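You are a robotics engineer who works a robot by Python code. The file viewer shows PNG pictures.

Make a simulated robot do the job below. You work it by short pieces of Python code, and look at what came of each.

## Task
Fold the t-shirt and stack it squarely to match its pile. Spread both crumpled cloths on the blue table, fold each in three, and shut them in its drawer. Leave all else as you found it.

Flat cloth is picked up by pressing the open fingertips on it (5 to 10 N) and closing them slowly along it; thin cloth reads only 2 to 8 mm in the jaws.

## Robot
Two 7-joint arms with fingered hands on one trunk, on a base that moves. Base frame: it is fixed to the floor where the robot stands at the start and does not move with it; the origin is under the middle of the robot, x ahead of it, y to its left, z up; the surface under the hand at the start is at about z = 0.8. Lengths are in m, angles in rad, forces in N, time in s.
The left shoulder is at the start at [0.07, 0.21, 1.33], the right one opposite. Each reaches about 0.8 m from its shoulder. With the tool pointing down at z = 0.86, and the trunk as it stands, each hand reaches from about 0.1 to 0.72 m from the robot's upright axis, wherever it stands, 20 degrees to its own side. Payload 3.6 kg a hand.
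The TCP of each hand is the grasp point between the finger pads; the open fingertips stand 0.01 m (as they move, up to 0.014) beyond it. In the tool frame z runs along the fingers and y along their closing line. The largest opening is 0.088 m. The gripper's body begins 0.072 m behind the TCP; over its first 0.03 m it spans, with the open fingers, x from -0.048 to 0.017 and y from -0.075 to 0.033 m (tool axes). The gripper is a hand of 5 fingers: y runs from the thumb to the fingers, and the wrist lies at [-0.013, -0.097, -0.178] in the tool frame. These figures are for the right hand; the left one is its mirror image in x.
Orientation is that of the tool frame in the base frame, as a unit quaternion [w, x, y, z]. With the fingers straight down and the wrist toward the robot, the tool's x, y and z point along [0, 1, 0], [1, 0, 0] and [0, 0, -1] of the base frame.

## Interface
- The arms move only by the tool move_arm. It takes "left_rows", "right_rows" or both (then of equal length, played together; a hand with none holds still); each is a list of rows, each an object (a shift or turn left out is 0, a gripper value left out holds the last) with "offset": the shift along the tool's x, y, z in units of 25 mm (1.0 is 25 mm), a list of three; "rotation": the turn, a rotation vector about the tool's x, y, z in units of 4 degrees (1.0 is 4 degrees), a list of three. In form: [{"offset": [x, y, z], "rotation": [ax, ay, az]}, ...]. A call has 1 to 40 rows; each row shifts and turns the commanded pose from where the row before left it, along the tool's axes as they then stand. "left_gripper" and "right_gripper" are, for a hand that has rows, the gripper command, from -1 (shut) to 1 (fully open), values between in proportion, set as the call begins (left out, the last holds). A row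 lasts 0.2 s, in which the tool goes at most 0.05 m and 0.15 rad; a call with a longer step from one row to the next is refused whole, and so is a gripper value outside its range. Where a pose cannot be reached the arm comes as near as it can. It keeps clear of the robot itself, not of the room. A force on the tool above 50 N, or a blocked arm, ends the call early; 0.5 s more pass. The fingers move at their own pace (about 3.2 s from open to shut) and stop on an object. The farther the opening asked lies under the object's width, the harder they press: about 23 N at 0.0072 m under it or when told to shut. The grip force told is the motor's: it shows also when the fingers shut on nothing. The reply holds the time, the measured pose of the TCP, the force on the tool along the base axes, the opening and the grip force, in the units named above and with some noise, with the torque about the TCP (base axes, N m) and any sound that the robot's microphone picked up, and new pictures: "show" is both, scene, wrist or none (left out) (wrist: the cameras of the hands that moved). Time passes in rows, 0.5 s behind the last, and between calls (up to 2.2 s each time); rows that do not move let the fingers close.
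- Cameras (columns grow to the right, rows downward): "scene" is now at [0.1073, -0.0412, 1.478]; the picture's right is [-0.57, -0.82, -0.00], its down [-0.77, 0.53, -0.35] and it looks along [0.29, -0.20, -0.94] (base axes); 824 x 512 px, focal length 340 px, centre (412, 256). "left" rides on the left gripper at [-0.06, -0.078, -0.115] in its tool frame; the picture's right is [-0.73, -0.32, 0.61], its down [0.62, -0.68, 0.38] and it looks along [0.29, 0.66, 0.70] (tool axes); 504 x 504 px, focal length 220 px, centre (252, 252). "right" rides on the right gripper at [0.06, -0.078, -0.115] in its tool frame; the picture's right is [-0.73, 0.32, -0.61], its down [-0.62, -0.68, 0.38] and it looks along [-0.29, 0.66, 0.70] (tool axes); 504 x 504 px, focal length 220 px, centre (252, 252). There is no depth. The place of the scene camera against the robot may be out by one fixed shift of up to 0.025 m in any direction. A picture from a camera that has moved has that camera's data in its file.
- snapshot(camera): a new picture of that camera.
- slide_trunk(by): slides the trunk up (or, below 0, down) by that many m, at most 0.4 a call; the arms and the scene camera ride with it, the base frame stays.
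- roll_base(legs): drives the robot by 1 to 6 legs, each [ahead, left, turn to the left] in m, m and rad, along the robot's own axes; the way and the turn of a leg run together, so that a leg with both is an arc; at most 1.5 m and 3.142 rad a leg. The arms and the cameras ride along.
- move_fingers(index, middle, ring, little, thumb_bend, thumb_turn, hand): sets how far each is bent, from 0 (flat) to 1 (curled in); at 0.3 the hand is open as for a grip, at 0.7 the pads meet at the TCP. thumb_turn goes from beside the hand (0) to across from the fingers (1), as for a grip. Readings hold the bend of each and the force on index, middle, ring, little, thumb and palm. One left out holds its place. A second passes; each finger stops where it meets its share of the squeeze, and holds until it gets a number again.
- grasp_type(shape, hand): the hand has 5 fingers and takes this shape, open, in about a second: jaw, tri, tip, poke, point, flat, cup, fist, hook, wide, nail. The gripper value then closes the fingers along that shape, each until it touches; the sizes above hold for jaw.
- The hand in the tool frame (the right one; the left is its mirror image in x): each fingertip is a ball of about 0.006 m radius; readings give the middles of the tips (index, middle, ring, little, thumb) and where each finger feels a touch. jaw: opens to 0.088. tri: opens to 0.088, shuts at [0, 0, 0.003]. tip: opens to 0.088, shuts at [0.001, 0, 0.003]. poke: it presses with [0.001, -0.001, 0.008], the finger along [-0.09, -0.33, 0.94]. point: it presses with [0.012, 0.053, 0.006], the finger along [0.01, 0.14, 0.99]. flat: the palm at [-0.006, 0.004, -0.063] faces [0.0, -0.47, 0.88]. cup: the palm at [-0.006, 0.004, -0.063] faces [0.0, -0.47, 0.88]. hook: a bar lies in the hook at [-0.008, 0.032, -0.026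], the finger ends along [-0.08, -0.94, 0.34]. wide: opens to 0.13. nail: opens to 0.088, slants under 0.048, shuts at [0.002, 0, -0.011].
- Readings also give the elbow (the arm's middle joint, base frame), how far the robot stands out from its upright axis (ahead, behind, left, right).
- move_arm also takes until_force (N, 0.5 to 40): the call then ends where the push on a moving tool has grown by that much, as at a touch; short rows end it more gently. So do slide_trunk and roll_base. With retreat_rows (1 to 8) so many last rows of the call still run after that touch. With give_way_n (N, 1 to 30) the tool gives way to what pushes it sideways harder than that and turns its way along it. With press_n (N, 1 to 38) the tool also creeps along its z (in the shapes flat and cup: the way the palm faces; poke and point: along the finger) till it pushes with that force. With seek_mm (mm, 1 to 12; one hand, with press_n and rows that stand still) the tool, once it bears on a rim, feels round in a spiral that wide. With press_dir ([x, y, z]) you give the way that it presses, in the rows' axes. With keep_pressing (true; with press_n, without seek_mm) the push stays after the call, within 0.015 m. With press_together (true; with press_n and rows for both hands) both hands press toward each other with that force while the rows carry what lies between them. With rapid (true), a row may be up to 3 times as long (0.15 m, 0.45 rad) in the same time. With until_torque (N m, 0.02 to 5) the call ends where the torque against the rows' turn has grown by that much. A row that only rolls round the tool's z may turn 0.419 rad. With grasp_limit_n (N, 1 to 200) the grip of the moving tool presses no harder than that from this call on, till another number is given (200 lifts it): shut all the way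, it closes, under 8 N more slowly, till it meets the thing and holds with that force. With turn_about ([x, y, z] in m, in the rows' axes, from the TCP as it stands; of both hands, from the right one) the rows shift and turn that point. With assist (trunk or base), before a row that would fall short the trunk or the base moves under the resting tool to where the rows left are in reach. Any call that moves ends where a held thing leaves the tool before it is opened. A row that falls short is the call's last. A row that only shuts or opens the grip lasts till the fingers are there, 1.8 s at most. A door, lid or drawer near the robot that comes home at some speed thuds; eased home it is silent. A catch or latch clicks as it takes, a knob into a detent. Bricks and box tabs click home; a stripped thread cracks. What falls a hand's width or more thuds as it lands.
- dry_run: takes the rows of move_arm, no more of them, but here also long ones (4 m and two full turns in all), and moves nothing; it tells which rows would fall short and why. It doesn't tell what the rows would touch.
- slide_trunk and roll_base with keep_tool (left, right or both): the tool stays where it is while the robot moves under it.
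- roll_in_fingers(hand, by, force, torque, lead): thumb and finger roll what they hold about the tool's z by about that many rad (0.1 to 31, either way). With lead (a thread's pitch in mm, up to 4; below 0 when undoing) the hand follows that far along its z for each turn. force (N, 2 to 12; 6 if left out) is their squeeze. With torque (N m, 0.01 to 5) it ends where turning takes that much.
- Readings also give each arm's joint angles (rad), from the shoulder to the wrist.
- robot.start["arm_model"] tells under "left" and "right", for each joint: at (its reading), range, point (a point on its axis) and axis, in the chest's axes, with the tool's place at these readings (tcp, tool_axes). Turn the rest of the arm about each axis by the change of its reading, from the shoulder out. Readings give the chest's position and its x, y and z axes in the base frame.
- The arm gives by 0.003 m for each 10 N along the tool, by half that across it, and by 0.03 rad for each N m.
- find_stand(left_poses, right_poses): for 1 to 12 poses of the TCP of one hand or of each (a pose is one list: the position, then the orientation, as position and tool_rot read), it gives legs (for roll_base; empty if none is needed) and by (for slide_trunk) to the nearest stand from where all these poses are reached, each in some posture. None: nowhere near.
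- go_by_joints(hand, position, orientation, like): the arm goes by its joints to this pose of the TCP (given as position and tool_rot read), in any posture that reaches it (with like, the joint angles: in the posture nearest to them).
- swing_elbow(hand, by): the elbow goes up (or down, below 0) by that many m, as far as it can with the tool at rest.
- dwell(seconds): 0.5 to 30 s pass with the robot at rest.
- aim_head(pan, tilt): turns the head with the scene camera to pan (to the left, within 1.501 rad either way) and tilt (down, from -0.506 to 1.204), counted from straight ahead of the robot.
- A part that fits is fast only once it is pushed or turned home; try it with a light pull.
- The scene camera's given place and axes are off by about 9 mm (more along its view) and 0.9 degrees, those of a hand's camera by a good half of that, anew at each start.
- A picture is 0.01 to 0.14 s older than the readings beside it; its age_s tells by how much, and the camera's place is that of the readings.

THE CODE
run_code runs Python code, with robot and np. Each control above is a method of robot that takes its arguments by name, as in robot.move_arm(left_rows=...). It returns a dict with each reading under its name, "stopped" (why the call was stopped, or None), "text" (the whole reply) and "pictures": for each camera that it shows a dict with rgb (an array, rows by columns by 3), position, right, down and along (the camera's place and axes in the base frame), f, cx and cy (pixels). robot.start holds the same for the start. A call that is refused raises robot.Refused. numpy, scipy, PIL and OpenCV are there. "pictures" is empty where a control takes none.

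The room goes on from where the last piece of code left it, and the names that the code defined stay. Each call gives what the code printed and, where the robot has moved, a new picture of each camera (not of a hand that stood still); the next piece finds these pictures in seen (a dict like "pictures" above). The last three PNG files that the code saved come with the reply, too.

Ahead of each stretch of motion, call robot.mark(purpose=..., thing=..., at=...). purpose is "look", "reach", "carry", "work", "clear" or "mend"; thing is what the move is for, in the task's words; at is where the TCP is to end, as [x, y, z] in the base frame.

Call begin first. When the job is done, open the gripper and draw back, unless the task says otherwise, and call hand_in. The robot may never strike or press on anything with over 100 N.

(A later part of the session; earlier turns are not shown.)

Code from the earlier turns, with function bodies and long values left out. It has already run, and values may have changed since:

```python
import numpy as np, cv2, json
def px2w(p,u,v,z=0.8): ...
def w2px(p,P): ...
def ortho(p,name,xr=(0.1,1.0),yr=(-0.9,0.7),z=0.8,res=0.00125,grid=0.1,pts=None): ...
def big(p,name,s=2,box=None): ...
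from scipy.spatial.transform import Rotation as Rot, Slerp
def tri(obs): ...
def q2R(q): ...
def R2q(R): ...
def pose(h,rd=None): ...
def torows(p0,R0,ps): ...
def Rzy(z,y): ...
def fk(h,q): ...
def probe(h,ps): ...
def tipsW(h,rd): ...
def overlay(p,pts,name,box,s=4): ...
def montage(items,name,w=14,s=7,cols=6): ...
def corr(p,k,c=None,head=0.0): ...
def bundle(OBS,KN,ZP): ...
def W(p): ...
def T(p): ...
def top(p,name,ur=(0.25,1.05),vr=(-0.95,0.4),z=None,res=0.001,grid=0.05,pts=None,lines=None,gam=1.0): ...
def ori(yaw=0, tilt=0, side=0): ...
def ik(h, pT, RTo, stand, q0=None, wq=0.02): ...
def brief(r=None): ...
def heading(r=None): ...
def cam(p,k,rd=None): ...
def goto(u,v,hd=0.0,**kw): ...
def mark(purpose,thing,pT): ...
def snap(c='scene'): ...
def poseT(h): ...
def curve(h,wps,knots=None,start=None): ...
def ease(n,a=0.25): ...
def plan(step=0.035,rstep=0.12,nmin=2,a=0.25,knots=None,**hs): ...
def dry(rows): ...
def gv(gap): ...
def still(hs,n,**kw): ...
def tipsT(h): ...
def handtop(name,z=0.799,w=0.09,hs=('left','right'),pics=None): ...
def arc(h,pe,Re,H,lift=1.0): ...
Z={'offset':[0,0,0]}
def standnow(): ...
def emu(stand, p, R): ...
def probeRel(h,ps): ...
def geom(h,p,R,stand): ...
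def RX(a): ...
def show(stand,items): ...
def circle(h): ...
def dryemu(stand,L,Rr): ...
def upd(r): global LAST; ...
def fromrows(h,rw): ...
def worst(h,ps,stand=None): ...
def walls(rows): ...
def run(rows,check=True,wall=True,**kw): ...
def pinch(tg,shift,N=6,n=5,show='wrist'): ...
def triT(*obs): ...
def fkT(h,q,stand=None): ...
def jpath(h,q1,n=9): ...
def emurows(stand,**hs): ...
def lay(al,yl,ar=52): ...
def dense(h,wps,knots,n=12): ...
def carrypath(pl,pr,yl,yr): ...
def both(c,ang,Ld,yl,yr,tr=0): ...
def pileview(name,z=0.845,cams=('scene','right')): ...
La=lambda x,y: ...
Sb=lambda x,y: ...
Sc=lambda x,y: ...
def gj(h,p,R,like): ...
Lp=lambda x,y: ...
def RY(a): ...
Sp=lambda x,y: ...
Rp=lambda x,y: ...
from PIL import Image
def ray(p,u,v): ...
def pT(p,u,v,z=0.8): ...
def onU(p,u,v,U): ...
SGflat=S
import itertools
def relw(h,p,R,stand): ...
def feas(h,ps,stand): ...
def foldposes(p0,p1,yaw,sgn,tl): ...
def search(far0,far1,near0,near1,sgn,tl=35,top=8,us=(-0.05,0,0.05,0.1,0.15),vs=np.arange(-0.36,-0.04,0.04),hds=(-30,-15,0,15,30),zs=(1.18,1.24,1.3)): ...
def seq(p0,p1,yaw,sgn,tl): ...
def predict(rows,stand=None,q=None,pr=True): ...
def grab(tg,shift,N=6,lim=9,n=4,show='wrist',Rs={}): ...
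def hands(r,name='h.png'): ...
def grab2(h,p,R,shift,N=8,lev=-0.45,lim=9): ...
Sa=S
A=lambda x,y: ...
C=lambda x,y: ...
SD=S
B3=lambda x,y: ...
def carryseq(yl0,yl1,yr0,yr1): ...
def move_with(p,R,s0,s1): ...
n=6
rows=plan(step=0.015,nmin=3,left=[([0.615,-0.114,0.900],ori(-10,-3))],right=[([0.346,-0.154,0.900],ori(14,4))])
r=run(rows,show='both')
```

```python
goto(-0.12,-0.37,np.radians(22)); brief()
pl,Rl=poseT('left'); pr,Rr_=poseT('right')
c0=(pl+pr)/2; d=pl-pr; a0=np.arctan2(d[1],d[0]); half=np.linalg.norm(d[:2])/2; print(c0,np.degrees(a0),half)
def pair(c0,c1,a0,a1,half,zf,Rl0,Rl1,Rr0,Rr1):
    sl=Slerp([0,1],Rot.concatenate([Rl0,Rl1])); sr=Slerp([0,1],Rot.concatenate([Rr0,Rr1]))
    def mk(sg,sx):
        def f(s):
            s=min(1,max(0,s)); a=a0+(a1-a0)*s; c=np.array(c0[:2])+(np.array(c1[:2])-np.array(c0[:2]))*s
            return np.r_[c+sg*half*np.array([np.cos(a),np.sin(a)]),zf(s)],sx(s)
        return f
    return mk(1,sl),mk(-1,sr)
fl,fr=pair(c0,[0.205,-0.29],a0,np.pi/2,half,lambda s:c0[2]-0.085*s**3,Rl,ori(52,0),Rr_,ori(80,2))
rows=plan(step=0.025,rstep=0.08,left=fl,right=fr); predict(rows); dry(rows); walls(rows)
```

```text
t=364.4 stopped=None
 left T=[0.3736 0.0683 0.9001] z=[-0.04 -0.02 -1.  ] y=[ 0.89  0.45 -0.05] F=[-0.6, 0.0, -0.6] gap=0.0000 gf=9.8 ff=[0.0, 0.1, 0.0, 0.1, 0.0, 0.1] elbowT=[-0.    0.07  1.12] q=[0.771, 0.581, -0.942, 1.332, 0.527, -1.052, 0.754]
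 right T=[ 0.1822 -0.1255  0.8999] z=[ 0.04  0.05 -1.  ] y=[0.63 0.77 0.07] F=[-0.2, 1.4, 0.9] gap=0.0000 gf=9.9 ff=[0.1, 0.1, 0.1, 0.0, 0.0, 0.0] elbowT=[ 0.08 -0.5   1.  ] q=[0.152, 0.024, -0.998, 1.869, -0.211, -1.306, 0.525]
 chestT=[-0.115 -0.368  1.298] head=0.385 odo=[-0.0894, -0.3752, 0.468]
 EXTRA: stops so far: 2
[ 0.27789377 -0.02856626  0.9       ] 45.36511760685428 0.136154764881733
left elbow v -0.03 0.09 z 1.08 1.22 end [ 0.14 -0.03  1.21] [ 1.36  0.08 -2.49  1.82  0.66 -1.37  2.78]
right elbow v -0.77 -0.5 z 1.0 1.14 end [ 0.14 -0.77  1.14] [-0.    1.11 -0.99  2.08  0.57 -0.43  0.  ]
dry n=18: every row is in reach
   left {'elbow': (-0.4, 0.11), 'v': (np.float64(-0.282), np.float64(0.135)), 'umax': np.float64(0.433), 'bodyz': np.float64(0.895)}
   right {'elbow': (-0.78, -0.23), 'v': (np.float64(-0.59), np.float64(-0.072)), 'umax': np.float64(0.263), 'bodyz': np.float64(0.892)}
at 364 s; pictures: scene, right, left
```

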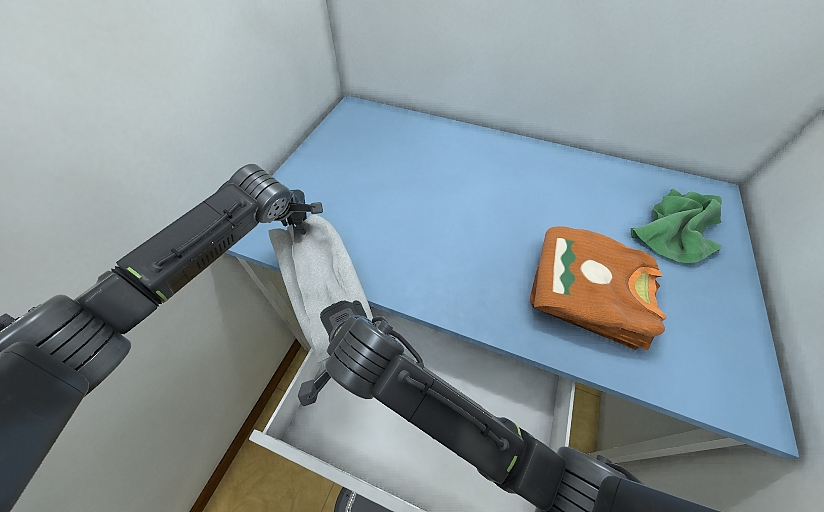

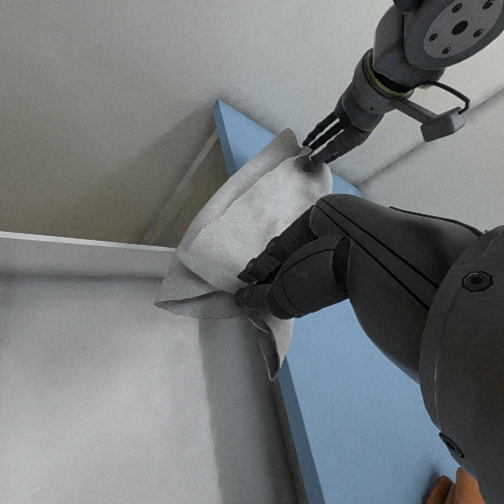

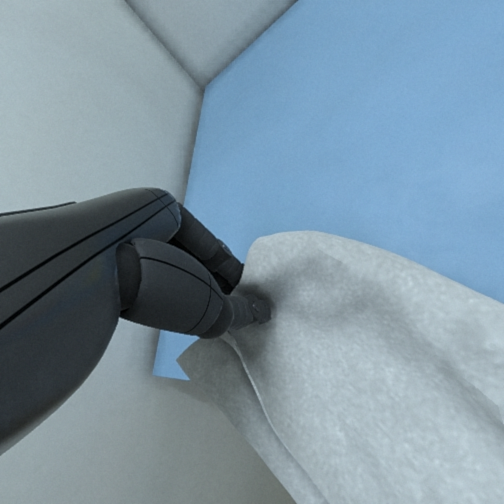

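```python
RlE=RY(12)*ori(46,0); RrE=RY(12)*ori(80,2)
fl,fr=pair(c0,[0.200,-0.29],a0,np.pi/2,half,lambda s:c0[2]-0.075*s**3,Rl,RY(6)*ori(46,0),Rr_,RY(6)*ori(80,2))
def ext(f,pe,Re,k=0.78):
    p1,R1=f(1); sl=Slerp([0,1],Rot.concatenate([R1,Re]))
    def g(s):
        if s<=k: return f(s/k)
        t=min(1,(s-k)/(1-k)); return p1+(np.array(pe)-p1)*t,sl(t)
    return g
rows=plan(step=0.025,rstep=0.08,left=ext(fl,[0.210,-0.29+half,0.742],RlE),right=ext(fr,[0.210,-0.29-half,0.742],RrE)); predict(rows)
r=run(rows,show='both')
```

```text
left elbow v -0.03 0.09 z 1.07 1.23 end [ 0.1  -0.03  1.13] [ 1.08  0.1  -2.53  1.57  0.24 -1.37  2.85]
right elbow v -0.78 -0.5 z 1.0 1.14 end [ 0.1  -0.75  1.09] [-0.16  0.9  -0.91  1.83  0.06 -0.29  0.14]
dry n=25: every row is in reach
   left {'elbow': (-0.41, 0.11), 'v': (np.float64(-0.277), np.float64(0.136)), 'umax': np.float64(0.434), 'bodyz': np.float64(0.809)}
   right {'elbow': (-0.78, -0.23), 'v': (np.float64(-0.59), np.float64(-0.071)), 'umax': np.float64(0.266), 'bodyz': np.float64(0.812)}
t=370.8 stopped=None
 left T=[ 0.2095 -0.1545  0.7421] z=[ 0.2  -0.01 -0.98] y=[0.68 0.72 0.14] F=[0.0, 0.0, -0.7] gap=0.0000 gf=10.0 ff=[0.1, 0.0, 0.0, 0.0, 0.0, 0.1] elbowT=[ 0.1  -0.03  1.13] q=[1.052, 0.145, -2.477, 1.58, 0.201, -1.4, 2.812]
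 right T=[ 0.2102 -0.4265  0.7416] z=[ 0.21  0.04 -0.98] y=[0.16 0.98 0.07] F=[0.2, 0.6, 1.4] gap=0.0000 gf=10.0 ff=[0.1, 0.0, 0.0, 0.1, 0.1, 0.0] elbowT=[ 0.09 -0.75  1.09] q=[-0.171, 0.89, -0.901, 1.827, 0.096, -0.293, 0.101]
 chestT=[-0.115 -0.37   1.298] head=0.386 odo=[-0.0894, -0.3753, 0.468]
 EXTRA: left joints allow a turn about the tool's z of: [1.92, -0.175] | right joints allow a turn about the tool's z of: [1.047, -0.873] | stops so far: 2
at 371 s; pictures: scene, right, left
```

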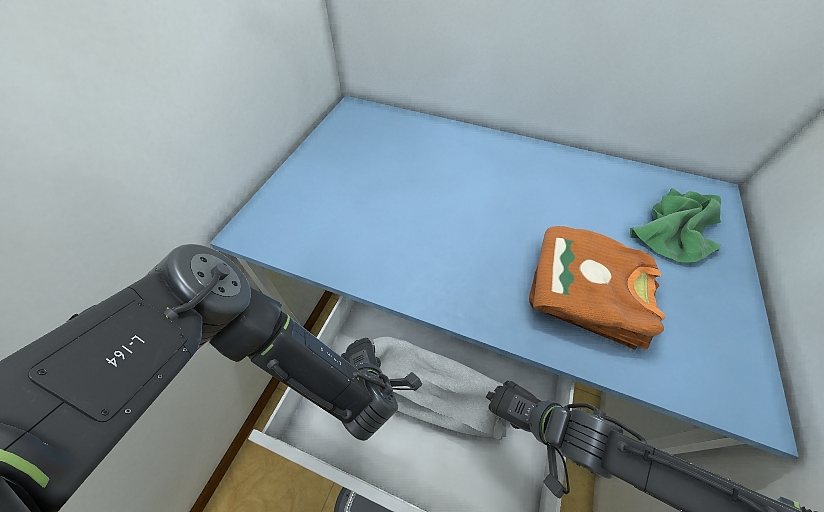

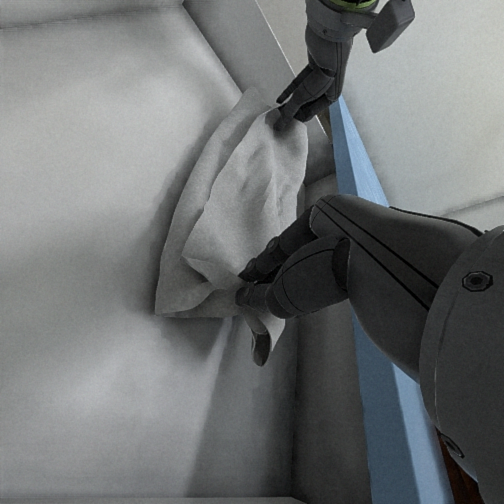

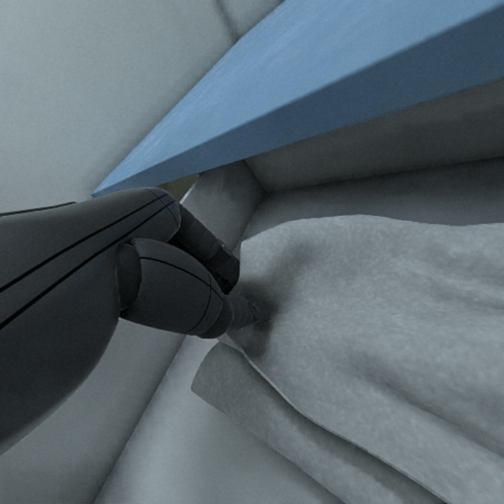

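```python
S=snap('scene'); Rc=snap('right'); Lc=snap('left')
big(S,'s.png',6,(340,320,560,460)); big(Rc,'r.png',3,(120,60,380,400))
```

```text
at 374 s; pictures: s.png, r.png
```

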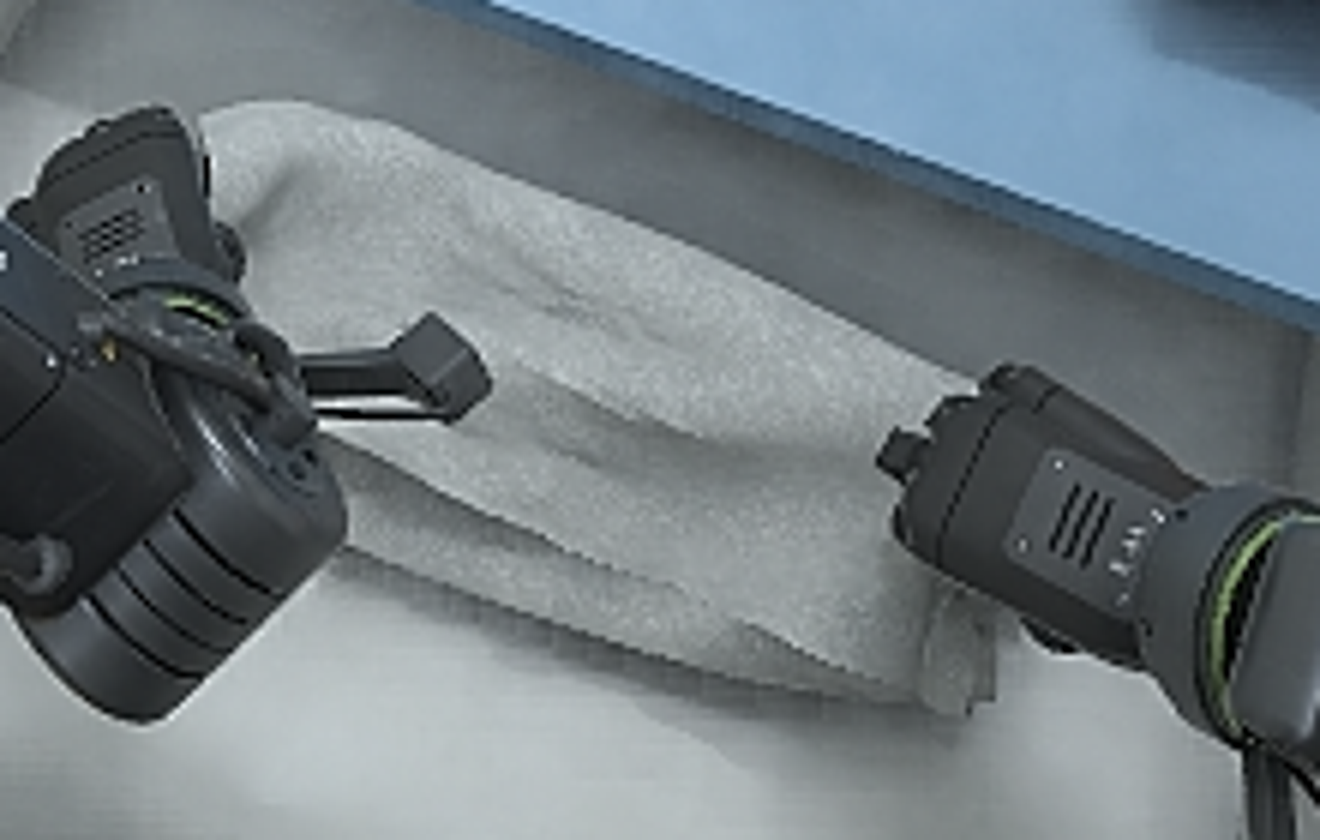

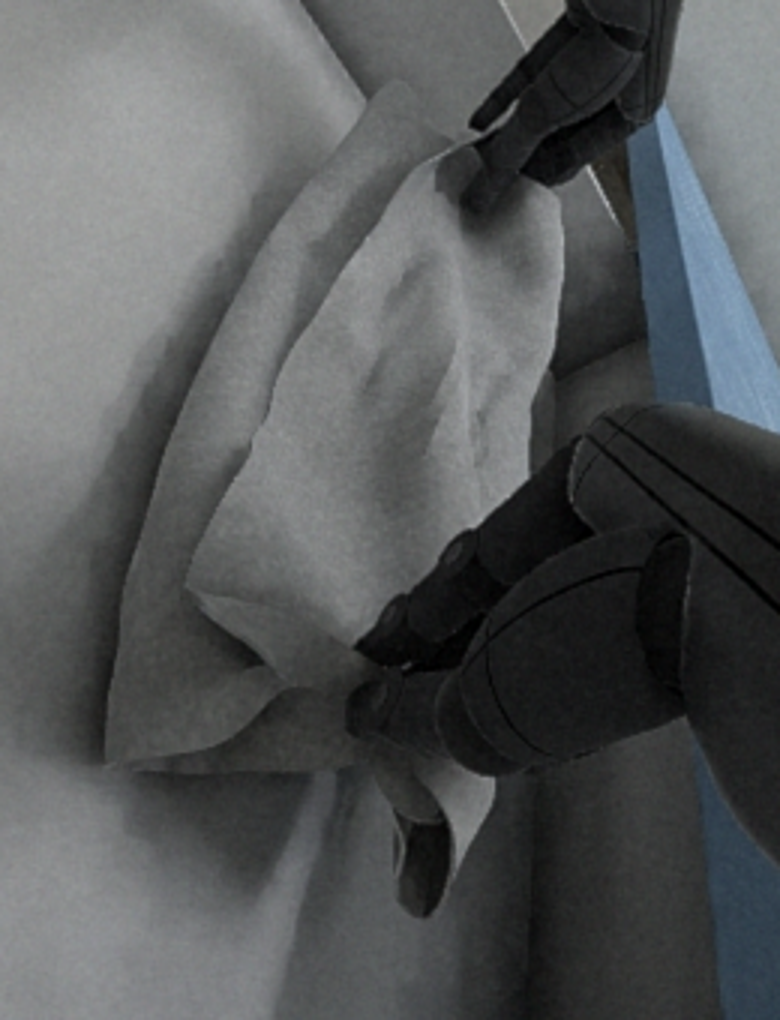

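```python
rows=plan(step=0.012,knots=[0.62,1.0],left=[([0.250,-0.29+half-0.001,0.715],None),([0.241,-0.29+half-0.002,0.693],RY(6)*ori(50,0))],right=[([0.250,-0.29-half+0.001,0.715],None),([0.241,-0.29-half+0.002,0.693],RY(6)*ori(82,2))])
r=run(rows,show='both')
big(r['pictures']['scene'],'s.png',6,(340,310,560,450)); big(r['pictures']['right'],'r.png',3,(120,60,380,400))
```

```text
dry n=11: every row is in reach
   left {'elbow': (-0.37, 0.0), 'v': (np.float64(-0.282), np.float64(-0.078)), 'umax': np.float64(0.305), 'bodyz': np.float64(0.768)}
   right {'elbow': (-0.75, -0.32), 'v': (np.float64(-0.591), np.float64(-0.362)), 'umax': np.float64(0.306), 'bodyz': np.float64(0.769)}
t=376.7 stopped=None
 left T=[ 0.2419 -0.1554  0.6938] z=[ 0.11  0.01 -0.99] y=[0.64 0.77 0.07] F=[0.3, 0.9, 0.0] gap=0.0000 gf=9.8 ff=[0.0, 0.1, 0.0, 0.1, 0.0, 0.0] elbowT=[ 0.05 -0.04  1.07] q=[0.787, 0.18, -2.082, 1.227, 0.133, -1.248, 2.442]
 right T=[ 0.2417 -0.4239  0.6937] z=[ 0.12  0.04 -0.99] y=[0.13 0.99 0.05] F=[0.6, 0.9, 2.6] gap=0.0000 gf=10.2 ff=[0.0, 0.1, 0.0, 0.0, 0.0, 0.1] elbowT=[ 0.16 -0.72  1.08] q=[0.206, 0.86, -1.286, 1.536, 0.379, -0.127, 0.059]
 chestT=[-0.115 -0.37   1.297] head=0.386 odo=[-0.0894, -0.3753, 0.468]
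 EXTRA: left joints allow a turn about the tool's z of: [1.571, -1.571] | right joints allow a turn about the tool's z of: [1.222, -4.189] | stops so far: 2
at 377 s; pictures: scene, right, left, s.png, r.png
```

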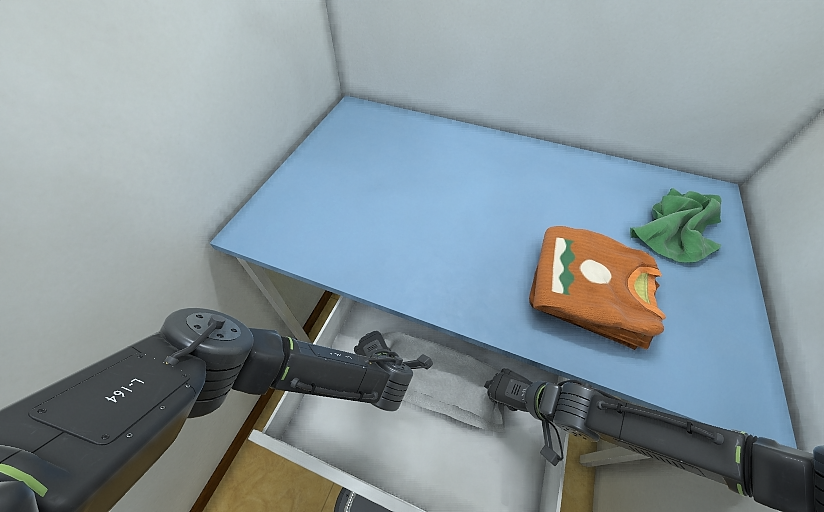

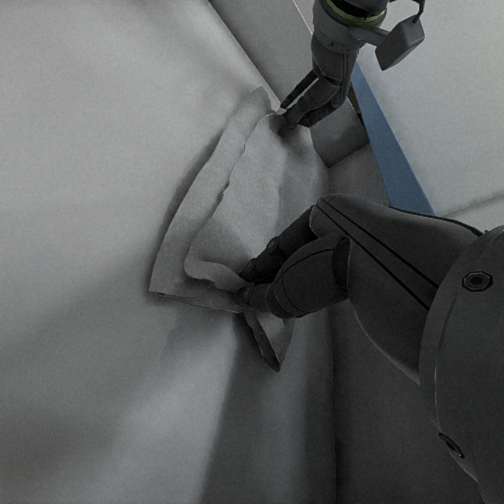

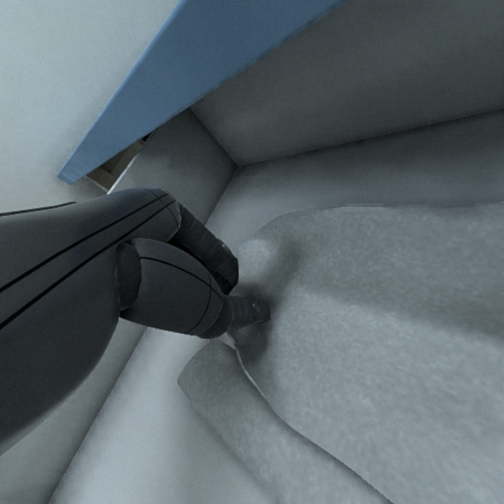

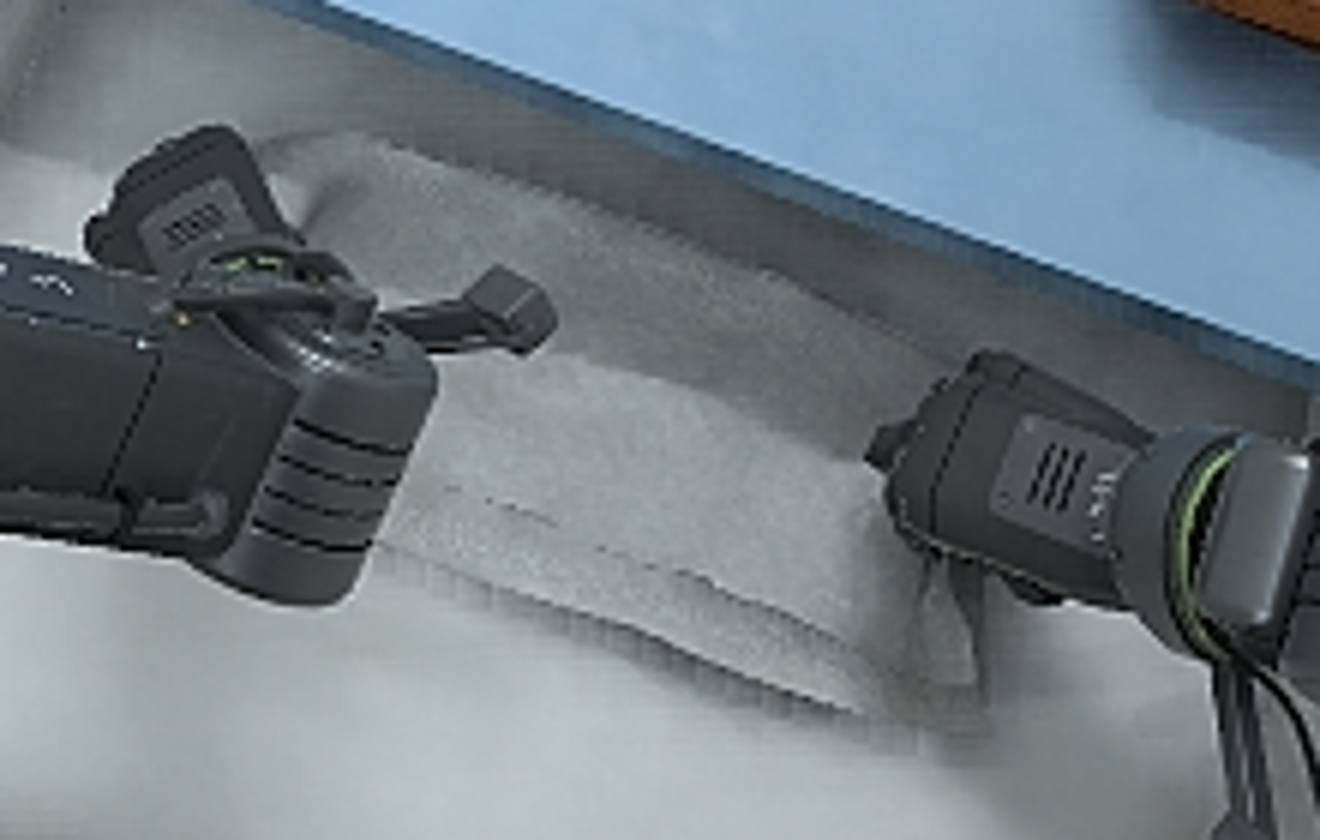

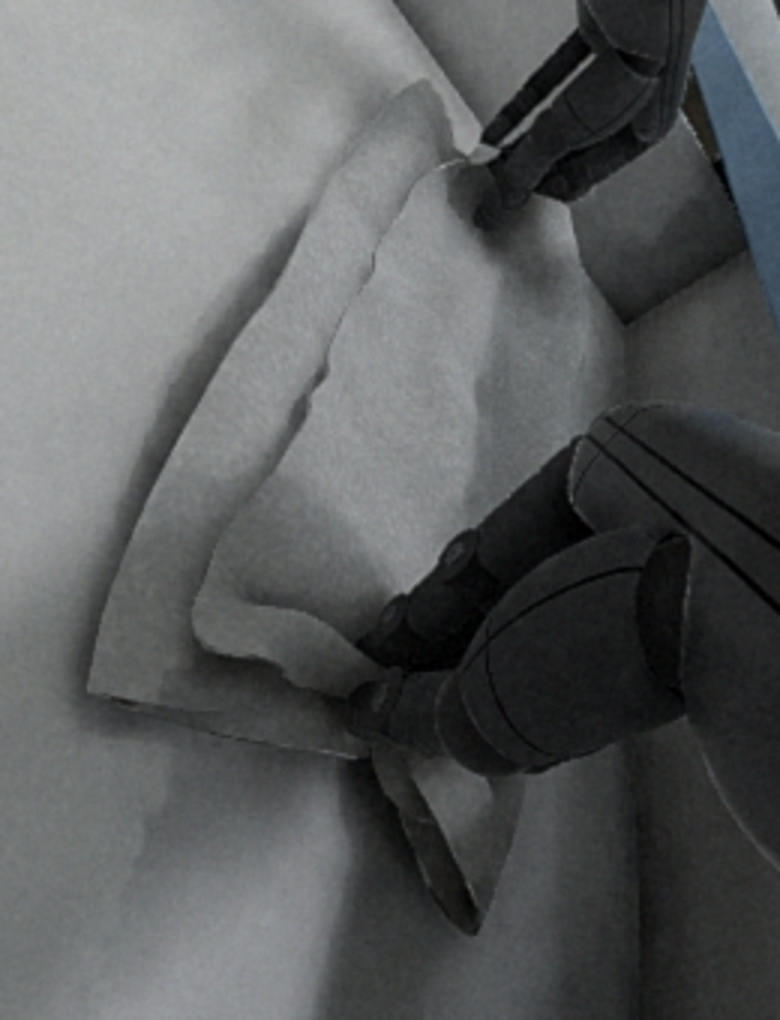

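```python
mark('clear','grey cloth',[0.21,-0.29,0.80])
pl,_=poseT('left'); pr,_=poseT('right')
rows=plan(step=0.004,a=0,left=[(pl+[0.004,0.016,0],None)],right=[(pr+[0,-0.016,0],None)])
run(rows,left_gripper=gv(0.032),right_gripper=gv(0.032))
rows=plan(step=0.015,knots=[0.35,1.0],left=[(pl+[0.004,0.038,0.001],None),([0.20,-0.125,0.775],ori(35,5))],right=[(pr+[0,-0.036,0.001],None),([0.205,-0.455,0.775],ori(72,3))])
predict(rows)
r=run(rows,show='both')
S=cam(r['pictures']['scene'],'S'); top(S,'t.png',ur=(-0.05,0.42),vr=(-0.6,0.02),res=0.0005,z=0.683)
```

```text
dry n=5: every row is in reach
   left {'elbow': (-0.33, -0.03), 'v': (np.float64(-0.279), np.float64(-0.063)), 'umax': np.float64(0.299), 'bodyz': np.float64(0.768)}
   right {'elbow': (-0.73, -0.35), 'v': (np.float64(-0.604), np.float64(-0.365)), 'umax': np.float64(0.297), 'bodyz': np.float64(0.769)}
t=378.2 stopped=None
 left T=[ 0.2459 -0.1396  0.6936] z=[ 0.11  0.01 -0.99] y=[0.64 0.77 0.07] F=[-0.7, 0.5, -0.7] gap=0.0315 gf=0.0 ff=[0.1, 0.0, 0.1, 0.0, 0.0, 0.0] elbowT=[ 0.04 -0.03  1.07] q=[0.759, 0.227, -2.009, 1.222, 0.084, -1.22, 2.388]
 right T=[ 0.241  -0.4399  0.6929] z=[ 0.12  0.04 -0.99] y=[0.13 0.99 0.05] F=[0.2, 1.2, 1.8] gap=0.0310 gf=0.0 ff=[0.0, 0.0, 0.1, 0.1, 0.0, 0.0] elbowT=[ 0.16 -0.72  1.09] q=[0.197, 0.89, -1.295, 1.531, 0.382, -0.087, 0.058]
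 chestT=[-0.115 -0.37   1.298] head=0.386 odo=[-0.0894, -0.3753, 0.468]
 EXTRA: left joints allow a turn about the tool's z of: [1.571, -1.571] | right joints allow a turn about the tool's z of: [1.222, -4.189] | stops so far: 2
left elbow v -0.03 0.04 z 1.07 1.13 end [0.05 0.04 1.13] [ 1.03  0.42 -2.24  1.77  0.08 -1.37  2.32]
right elbow v -0.78 -0.72 z 1.09 1.13 end [ 0.12 -0.78  1.13] [-0.14  1.07 -0.94  1.94  0.31 -0.29  0.25]
dry n=16: every row is in reach
   left {'elbow': (-0.38, 0.05), 'v': (np.float64(-0.265), np.float64(-0.041)), 'umax': np.float64(0.3), 'bodyz': np.float64(0.768)}
   right {'elbow': (-0.78, -0.32), 'v': (np.float64(-0.624), np.float64(-0.379)), 'umax': np.float64(0.298), 'bodyz': np.float64(0.768)}
t=382.2 stopped=None
 left T=[ 0.2002 -0.1244  0.7753] z=[ 0.07  0.05 -1.  ] y=[0.82 0.57 0.09] F=[-0.4, 0.4, -0.7] gap=0.0315 gf=0.1 ff=[0.0, 0.1, 0.0, 0.0, 0.0, 0.1] elbowT=[0.03 0.05 1.12] q=[0.951, 0.478, -2.128, 1.777, 0.026, -1.381, 2.224]
 right T=[ 0.2052 -0.4552  0.7757] z=[ 0.01  0.05 -1.  ] y=[0.31 0.95 0.05] F=[0.2, 1.0, 0.9] gap=0.0310 gf=0.1 ff=[0.1, 0.0, 0.1, 0.0, 0.0, 0.0] elbowT=[ 0.12 -0.78  1.13] q=[-0.141, 1.077, -0.934, 1.957, 0.316, -0.298, 0.253]
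 chestT=[-0.115 -0.37   1.297] head=0.386 odo=[-0.0894, -0.3753, 0.468]
 EXTRA: left joints allow a turn about the tool's z of: [6.109, 0.0] | right joints allow a turn about the tool's z of: [1.571, -0.175] | stops so far: 2
at 382 s; pictures: scene, right, left, t.png
```

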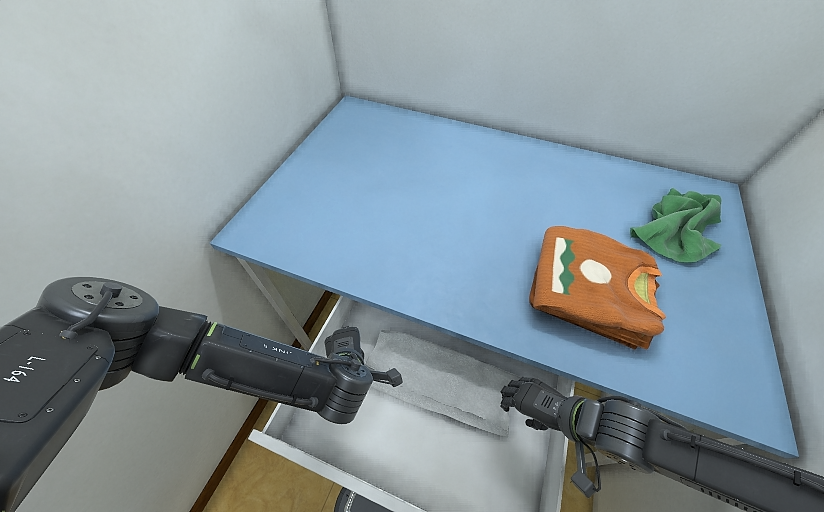

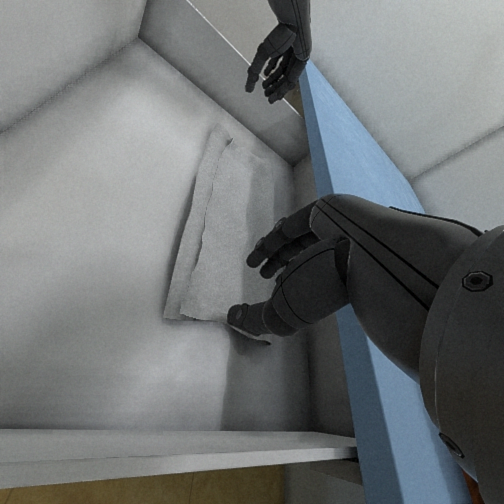

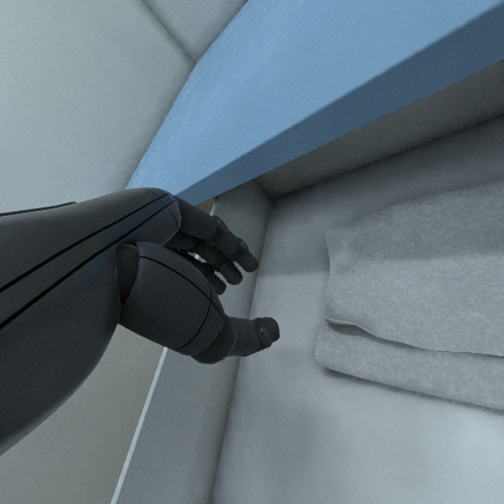

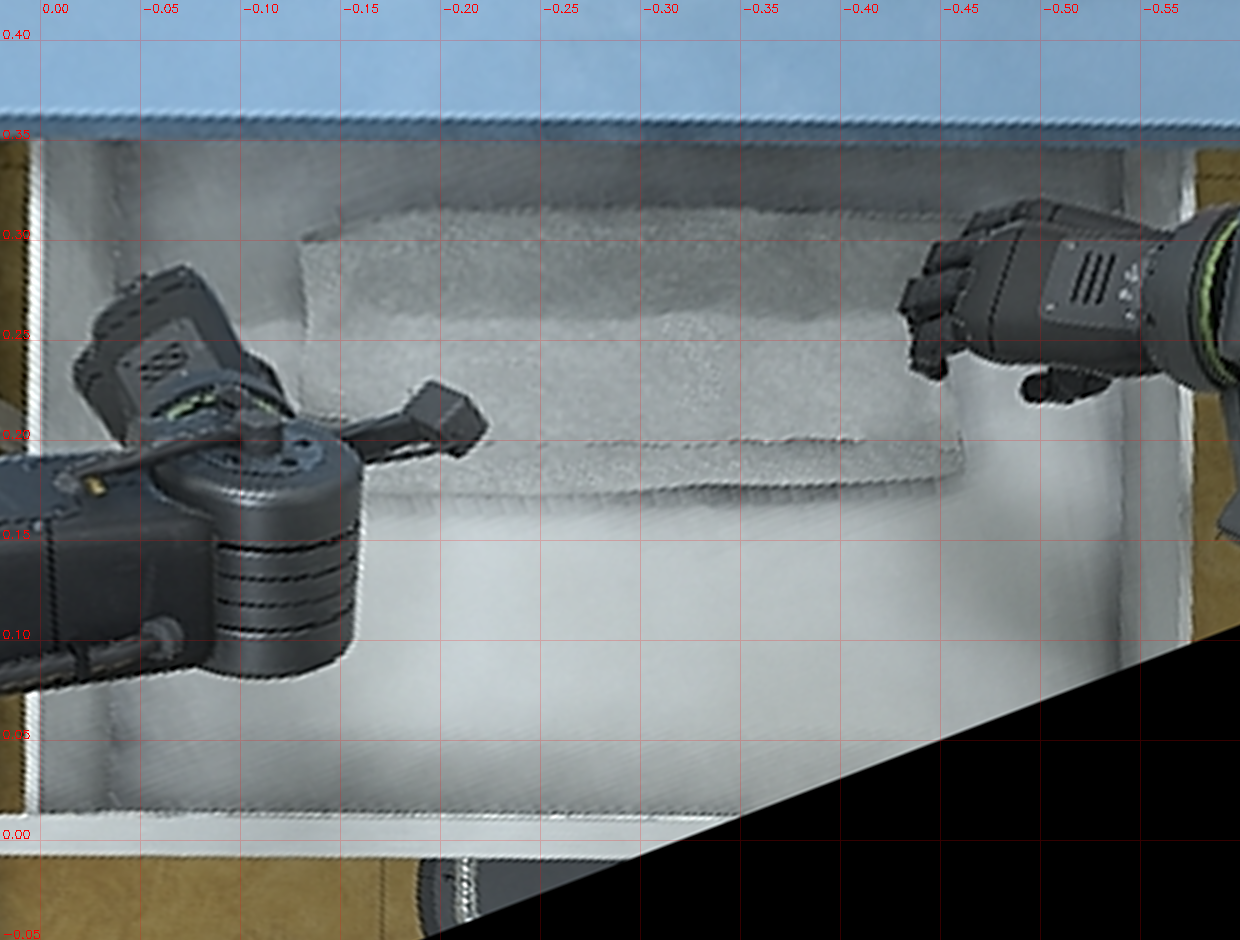

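```python
Sg1=snap('scene'); Sg2=Sa; Sg3=SGflat
ims=[top(c,None,ur=(0.62,0.96),vr=(-0.89,-0.58),z=0.812,res=0.0005,grid=0.05,gam=0.8) for c in (Sg1,SD,Sg3)]
Image.fromarray(np.hstack(ims)).save('t.png')
big(Sg1,'a.png',9,(620,175,735,275))
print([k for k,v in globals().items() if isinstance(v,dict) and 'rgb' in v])
```

```text
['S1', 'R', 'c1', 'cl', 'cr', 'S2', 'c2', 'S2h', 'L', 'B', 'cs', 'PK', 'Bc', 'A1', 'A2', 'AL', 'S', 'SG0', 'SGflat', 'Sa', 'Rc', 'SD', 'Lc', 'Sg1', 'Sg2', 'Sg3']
at 382 s; pictures: t.png, a.png
```

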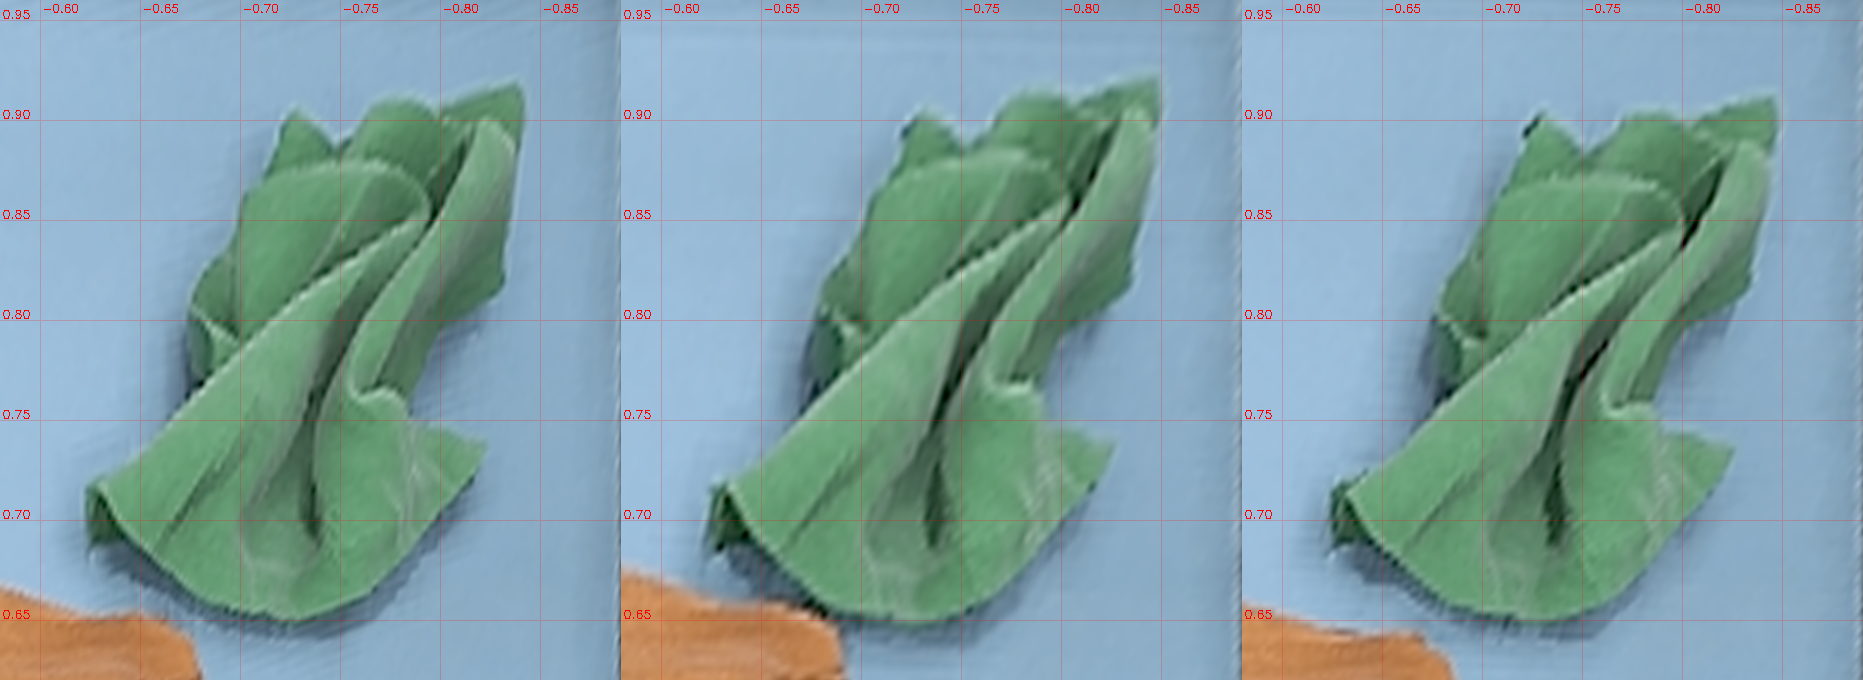

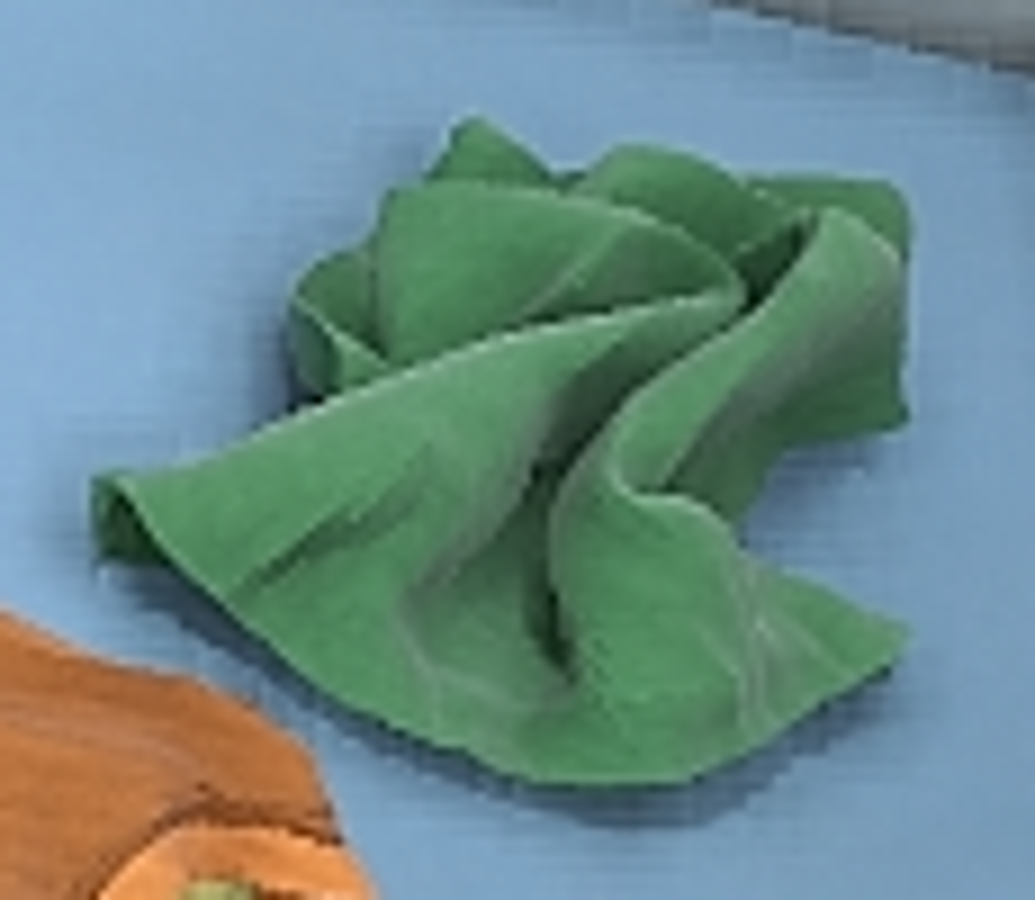

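```python
def colmax(st):
    Rb=Rot.from_euler('z',st[2]); P=Rb.apply([[-0.065,0.11,0],[-0.065,-0.11,0]])+[st[0],st[1],0]
    t=np.linspace(0,1,21)[:,None]; Q=P[0]*(1-t)+P[1]*t
    lim=np.where((Q[:,1]<-0.20)&(Q[:,1]>-0.385),Q[:,0]+0.04,np.where(Q[:,1]>-0.59,Q[:,0],-9))
    return lim.max()     # drawer front must stand beyond this
out=[]
for u,v,hd,z in itertools.product((0.04,0.07,0.10,0.13),np.arange(-0.54,-0.36,0.03),(-25,-15,-5,5),(1.12,1.17,1.22,1.3)):
    st=(u,v,np.radians(hd),z)
    if colmax(st)>0.07: continue
    def best(h,p,oris):
        bb=(-9,)
        for o in oris:
            m,e=feas(h,[(np.array(p),ori(*o)),(np.array(p)+[0,0,0.07],ori(*o))],st)
            if e is None: continue
            m=min(m,(e[0]+0.885)/0.03)
            if m>bb[0]: bb=(round(float(m),2),o,e)
        return bb
    l=best('left',[0.705,-0.635,0.815],[(0,0),(-20,0),(-45,0),(0,15),(15,15)])
    rr=best('right',[0.73,-0.81,0.812],[(-10,0),(-30,0)])
    out.append((min(l[0],rr[0]),(u,round(float(v),2),hd,z),round(float(colmax(st)),3),l,rr))
out.sort(key=lambda x:-x[0])
for o in out[:8]: print(o)
out.sort(key=lambda x:-x[3][0])
for o in out[:5]: print(o)
```

```text
(0.83, (0.04, -0.51, -5, 1.12), -0.015, (1.08, (0, 15), (-0.57, -0.37)), (0.83, (-30, 0), (-0.86, -0.63)))
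(0.71, (0.07, -0.51, -15, 1.12), 0.036, (2.3, (-45, 0), (-0.58, -0.31)), (0.71, (-30, 0), (-0.86, -0.65)))
(0.51, (0.04, -0.51, -5, 1.17), -0.015, (0.55, (0, 15), (-0.56, -0.38)), (0.51, (-30, 0), (-0.86, -0.64)))
(0.5, (0.04, -0.54, -5, 1.17), -0.015, (1.08, (0, 15), (-0.59, -0.37)), (0.5, (-30, 0), (-0.87, -0.66)))
(0.5, (0.07, -0.54, -15, 1.12), 0.036, (2.5, (-45, 0), (-0.61, -0.31)), (0.5, (-30, 0), (-0.87, -0.66)))
(0.5, (0.07, -0.48, -5, 1.17), 0.055, (0.71, (0, 15), (-0.55, -0.36)), (0.5, (-30, 0), (-0.87, -0.6)))
(0.5, (0.1, -0.51, -15, 1.22), 0.066, (2.41, (0, 15), (-0.62, -0.34)), (0.5, (-30, 0), (-0.87, -0.63)))
(0.38, (0.07, -0.51, -15, 1.17), 0.036, (2.46, (0, 15), (-0.61, -0.34)), (0.38, (-10, 0), (-0.87, -0.67)))
(-9, (0.04, -0.54, -25, 1.17), 0.028, (3.42, (0, 15), (-0.67, -0.34)), (-9,))
(-9, (0.07, -0.54, -25, 1.22), 0.058, (3.28, (0, 15), (-0.67, -0.34)), (-9,))
(-0.5, (0.1, -0.54, -15, 1.17), 0.066, (3.08, (-45, 0), (-0.62, -0.3)), (-0.5, (-30, 0), (-0.9, -0.63)))
(0.31, (0.07, -0.54, -15, 1.17), 0.036, (3.01, (0, 15), (-0.64, -0.34)), (0.31, (-30, 0), (-0.86, -0.67)))
(-9, (0.07, -0.54, -25, 1.17), 0.058, (3.0, (-45, 0), (-0.64, -0.3)), (-9,))
at 382 s; pictures: none, as the robot has not moved
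```

```python
mark('reach','drawer',[-0.042,-0.279,0.71])
st0=standnow(); HS=(-0.245,-0.21,0.0,st0[3])
rt=move_with([-0.050,-0.279,0.815],ori(0,30),HS,st0); lt=move_with([0.24,-0.03,0.91],ori(-20,15),HS,st0)
print(rt[0],lt[0])
rows=plan(step=0.035,rstep=0.13,knots=[0.35,1.0],right=[([0.17,-0.43,0.825],ori(55,12)),rt],left=[([0.205,-0.10,0.84],ori(22,10)),lt])
predict(rows)
r=run(rows,right_gripper=gv(0.030),grasp_limit_n=200)
goto(*HS[:3]); brief()
Rc=snap('right'); S=snap('scene')
im=Rc['rgb'].copy()
for v in (-0.225,-0.358):
    for u in (-0.043,-0.008):
        uv,_=w2px(Rc,W([u,v,0.716])); cv2.circle(im,(int(uv[0]),int(uv[1])),2,(255,0,255),-1)
Image.fromarray(im).resize((1008,1008),Image.BICUBIC).save('h.png')
```

```text
[ 0.09176949 -0.36014085  0.815     ] [ 0.26685429 -0.02036693  0.91      ]
right elbow v -0.79 -0.52 z 1.1 1.14 end [-0.24 -0.52  1.14] [-1.09 -0.36 -0.13  1.88 -0.35  0.36 -0.03]
left elbow v 0.05 0.13 z 1.14 1.28 end [0.01 0.13 1.28] [ 1.61  0.78 -2.53  1.98 -0.29 -0.76  2.15]
dry n=10: every row is in reach
   right {'elbow': (-0.79, -0.27), 'v': (np.float64(-0.62), np.float64(-0.322)), 'umax': np.float64(0.267), 'bodyz': np.float64(0.847)}
   left {'elbow': (-0.38, 0.14), 'v': (np.float64(-0.246), np.float64(0.048)), 'umax': np.float64(0.326), 'bodyz': np.float64(0.856)}
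t=386.0 stopped=None
 left T=[ 0.2661 -0.0203  0.9096] z=[ 0.26  0.01 -0.97] y=[0.97 0.04 0.26] F=[0.1, 0.0, -0.8] gap=0.0315 gf=0.0 ff=[0.0, 0.1, 0.0, 0.1, 0.0, 0.0] elbowT=[-0.05  0.14  1.24] q=[1.337, 0.953, -2.145, 1.979, -0.168, -0.702, 1.787]
 right T=[ 0.0924 -0.3594  0.8141] z=[ 0.47  0.19 -0.86] y=[0.8  0.33 0.5 ] F=[0.5, 0.0, 1.0] gap=0.0292 gf=0.1 ff=[0.1, 0.0, 0.0, 0.0, 0.0, 0.1] elbowT=[-0.11 -0.69  1.06] q=[-0.731, 0.353, -0.806, 1.868, -1.737, -0.88, 1.806]
 chestT=[-0.116 -0.368  1.298] head=0.386 odo=[-0.0894, -0.3753, 0.468]
 EXTRA: left joints allow a turn about the tool's z of: [5.411, -0.873] | right joints allow a turn about the tool's z of: [0.349, -4.189] | stops so far: 2
t=388.1 stopped=None
 left T=[ 0.246  -0.034   0.9094] z=[ 0.24 -0.09 -0.97] y=[ 0.91 -0.33  0.26] F=[0.6, 0.7, -1.1] gap=0.0315 gf=0.1 ff=[0.0, 0.1, 0.0, 0.0, 0.0, 0.0] elbowT=[0.02 0.23 1.24] q=[1.335, 0.951, -2.145, 1.976, -0.168, -0.702, 1.787]
 right T=[-0.0438 -0.2829  0.8149] z=[ 0.5  -0.   -0.87] y=[0.87 0.   0.5 ] F=[0.4, 0.1, 1.2] gap=0.0292 gf=0.1 ff=[0.0, 0.0, 0.0, 0.0, 0.0, 0.1] elbowT=[-0.35 -0.51  1.07] q=[-0.735, 0.356, -0.805, 1.873, -1.735, -0.878, 1.806]
 chestT=[-0.24  -0.211  1.298] head=-0.002 odo=[-0.2225, -0.2323, 0.08]
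 EXTRA: stops so far: 2
at 388 s; pictures: scene, right, left, h.png
```

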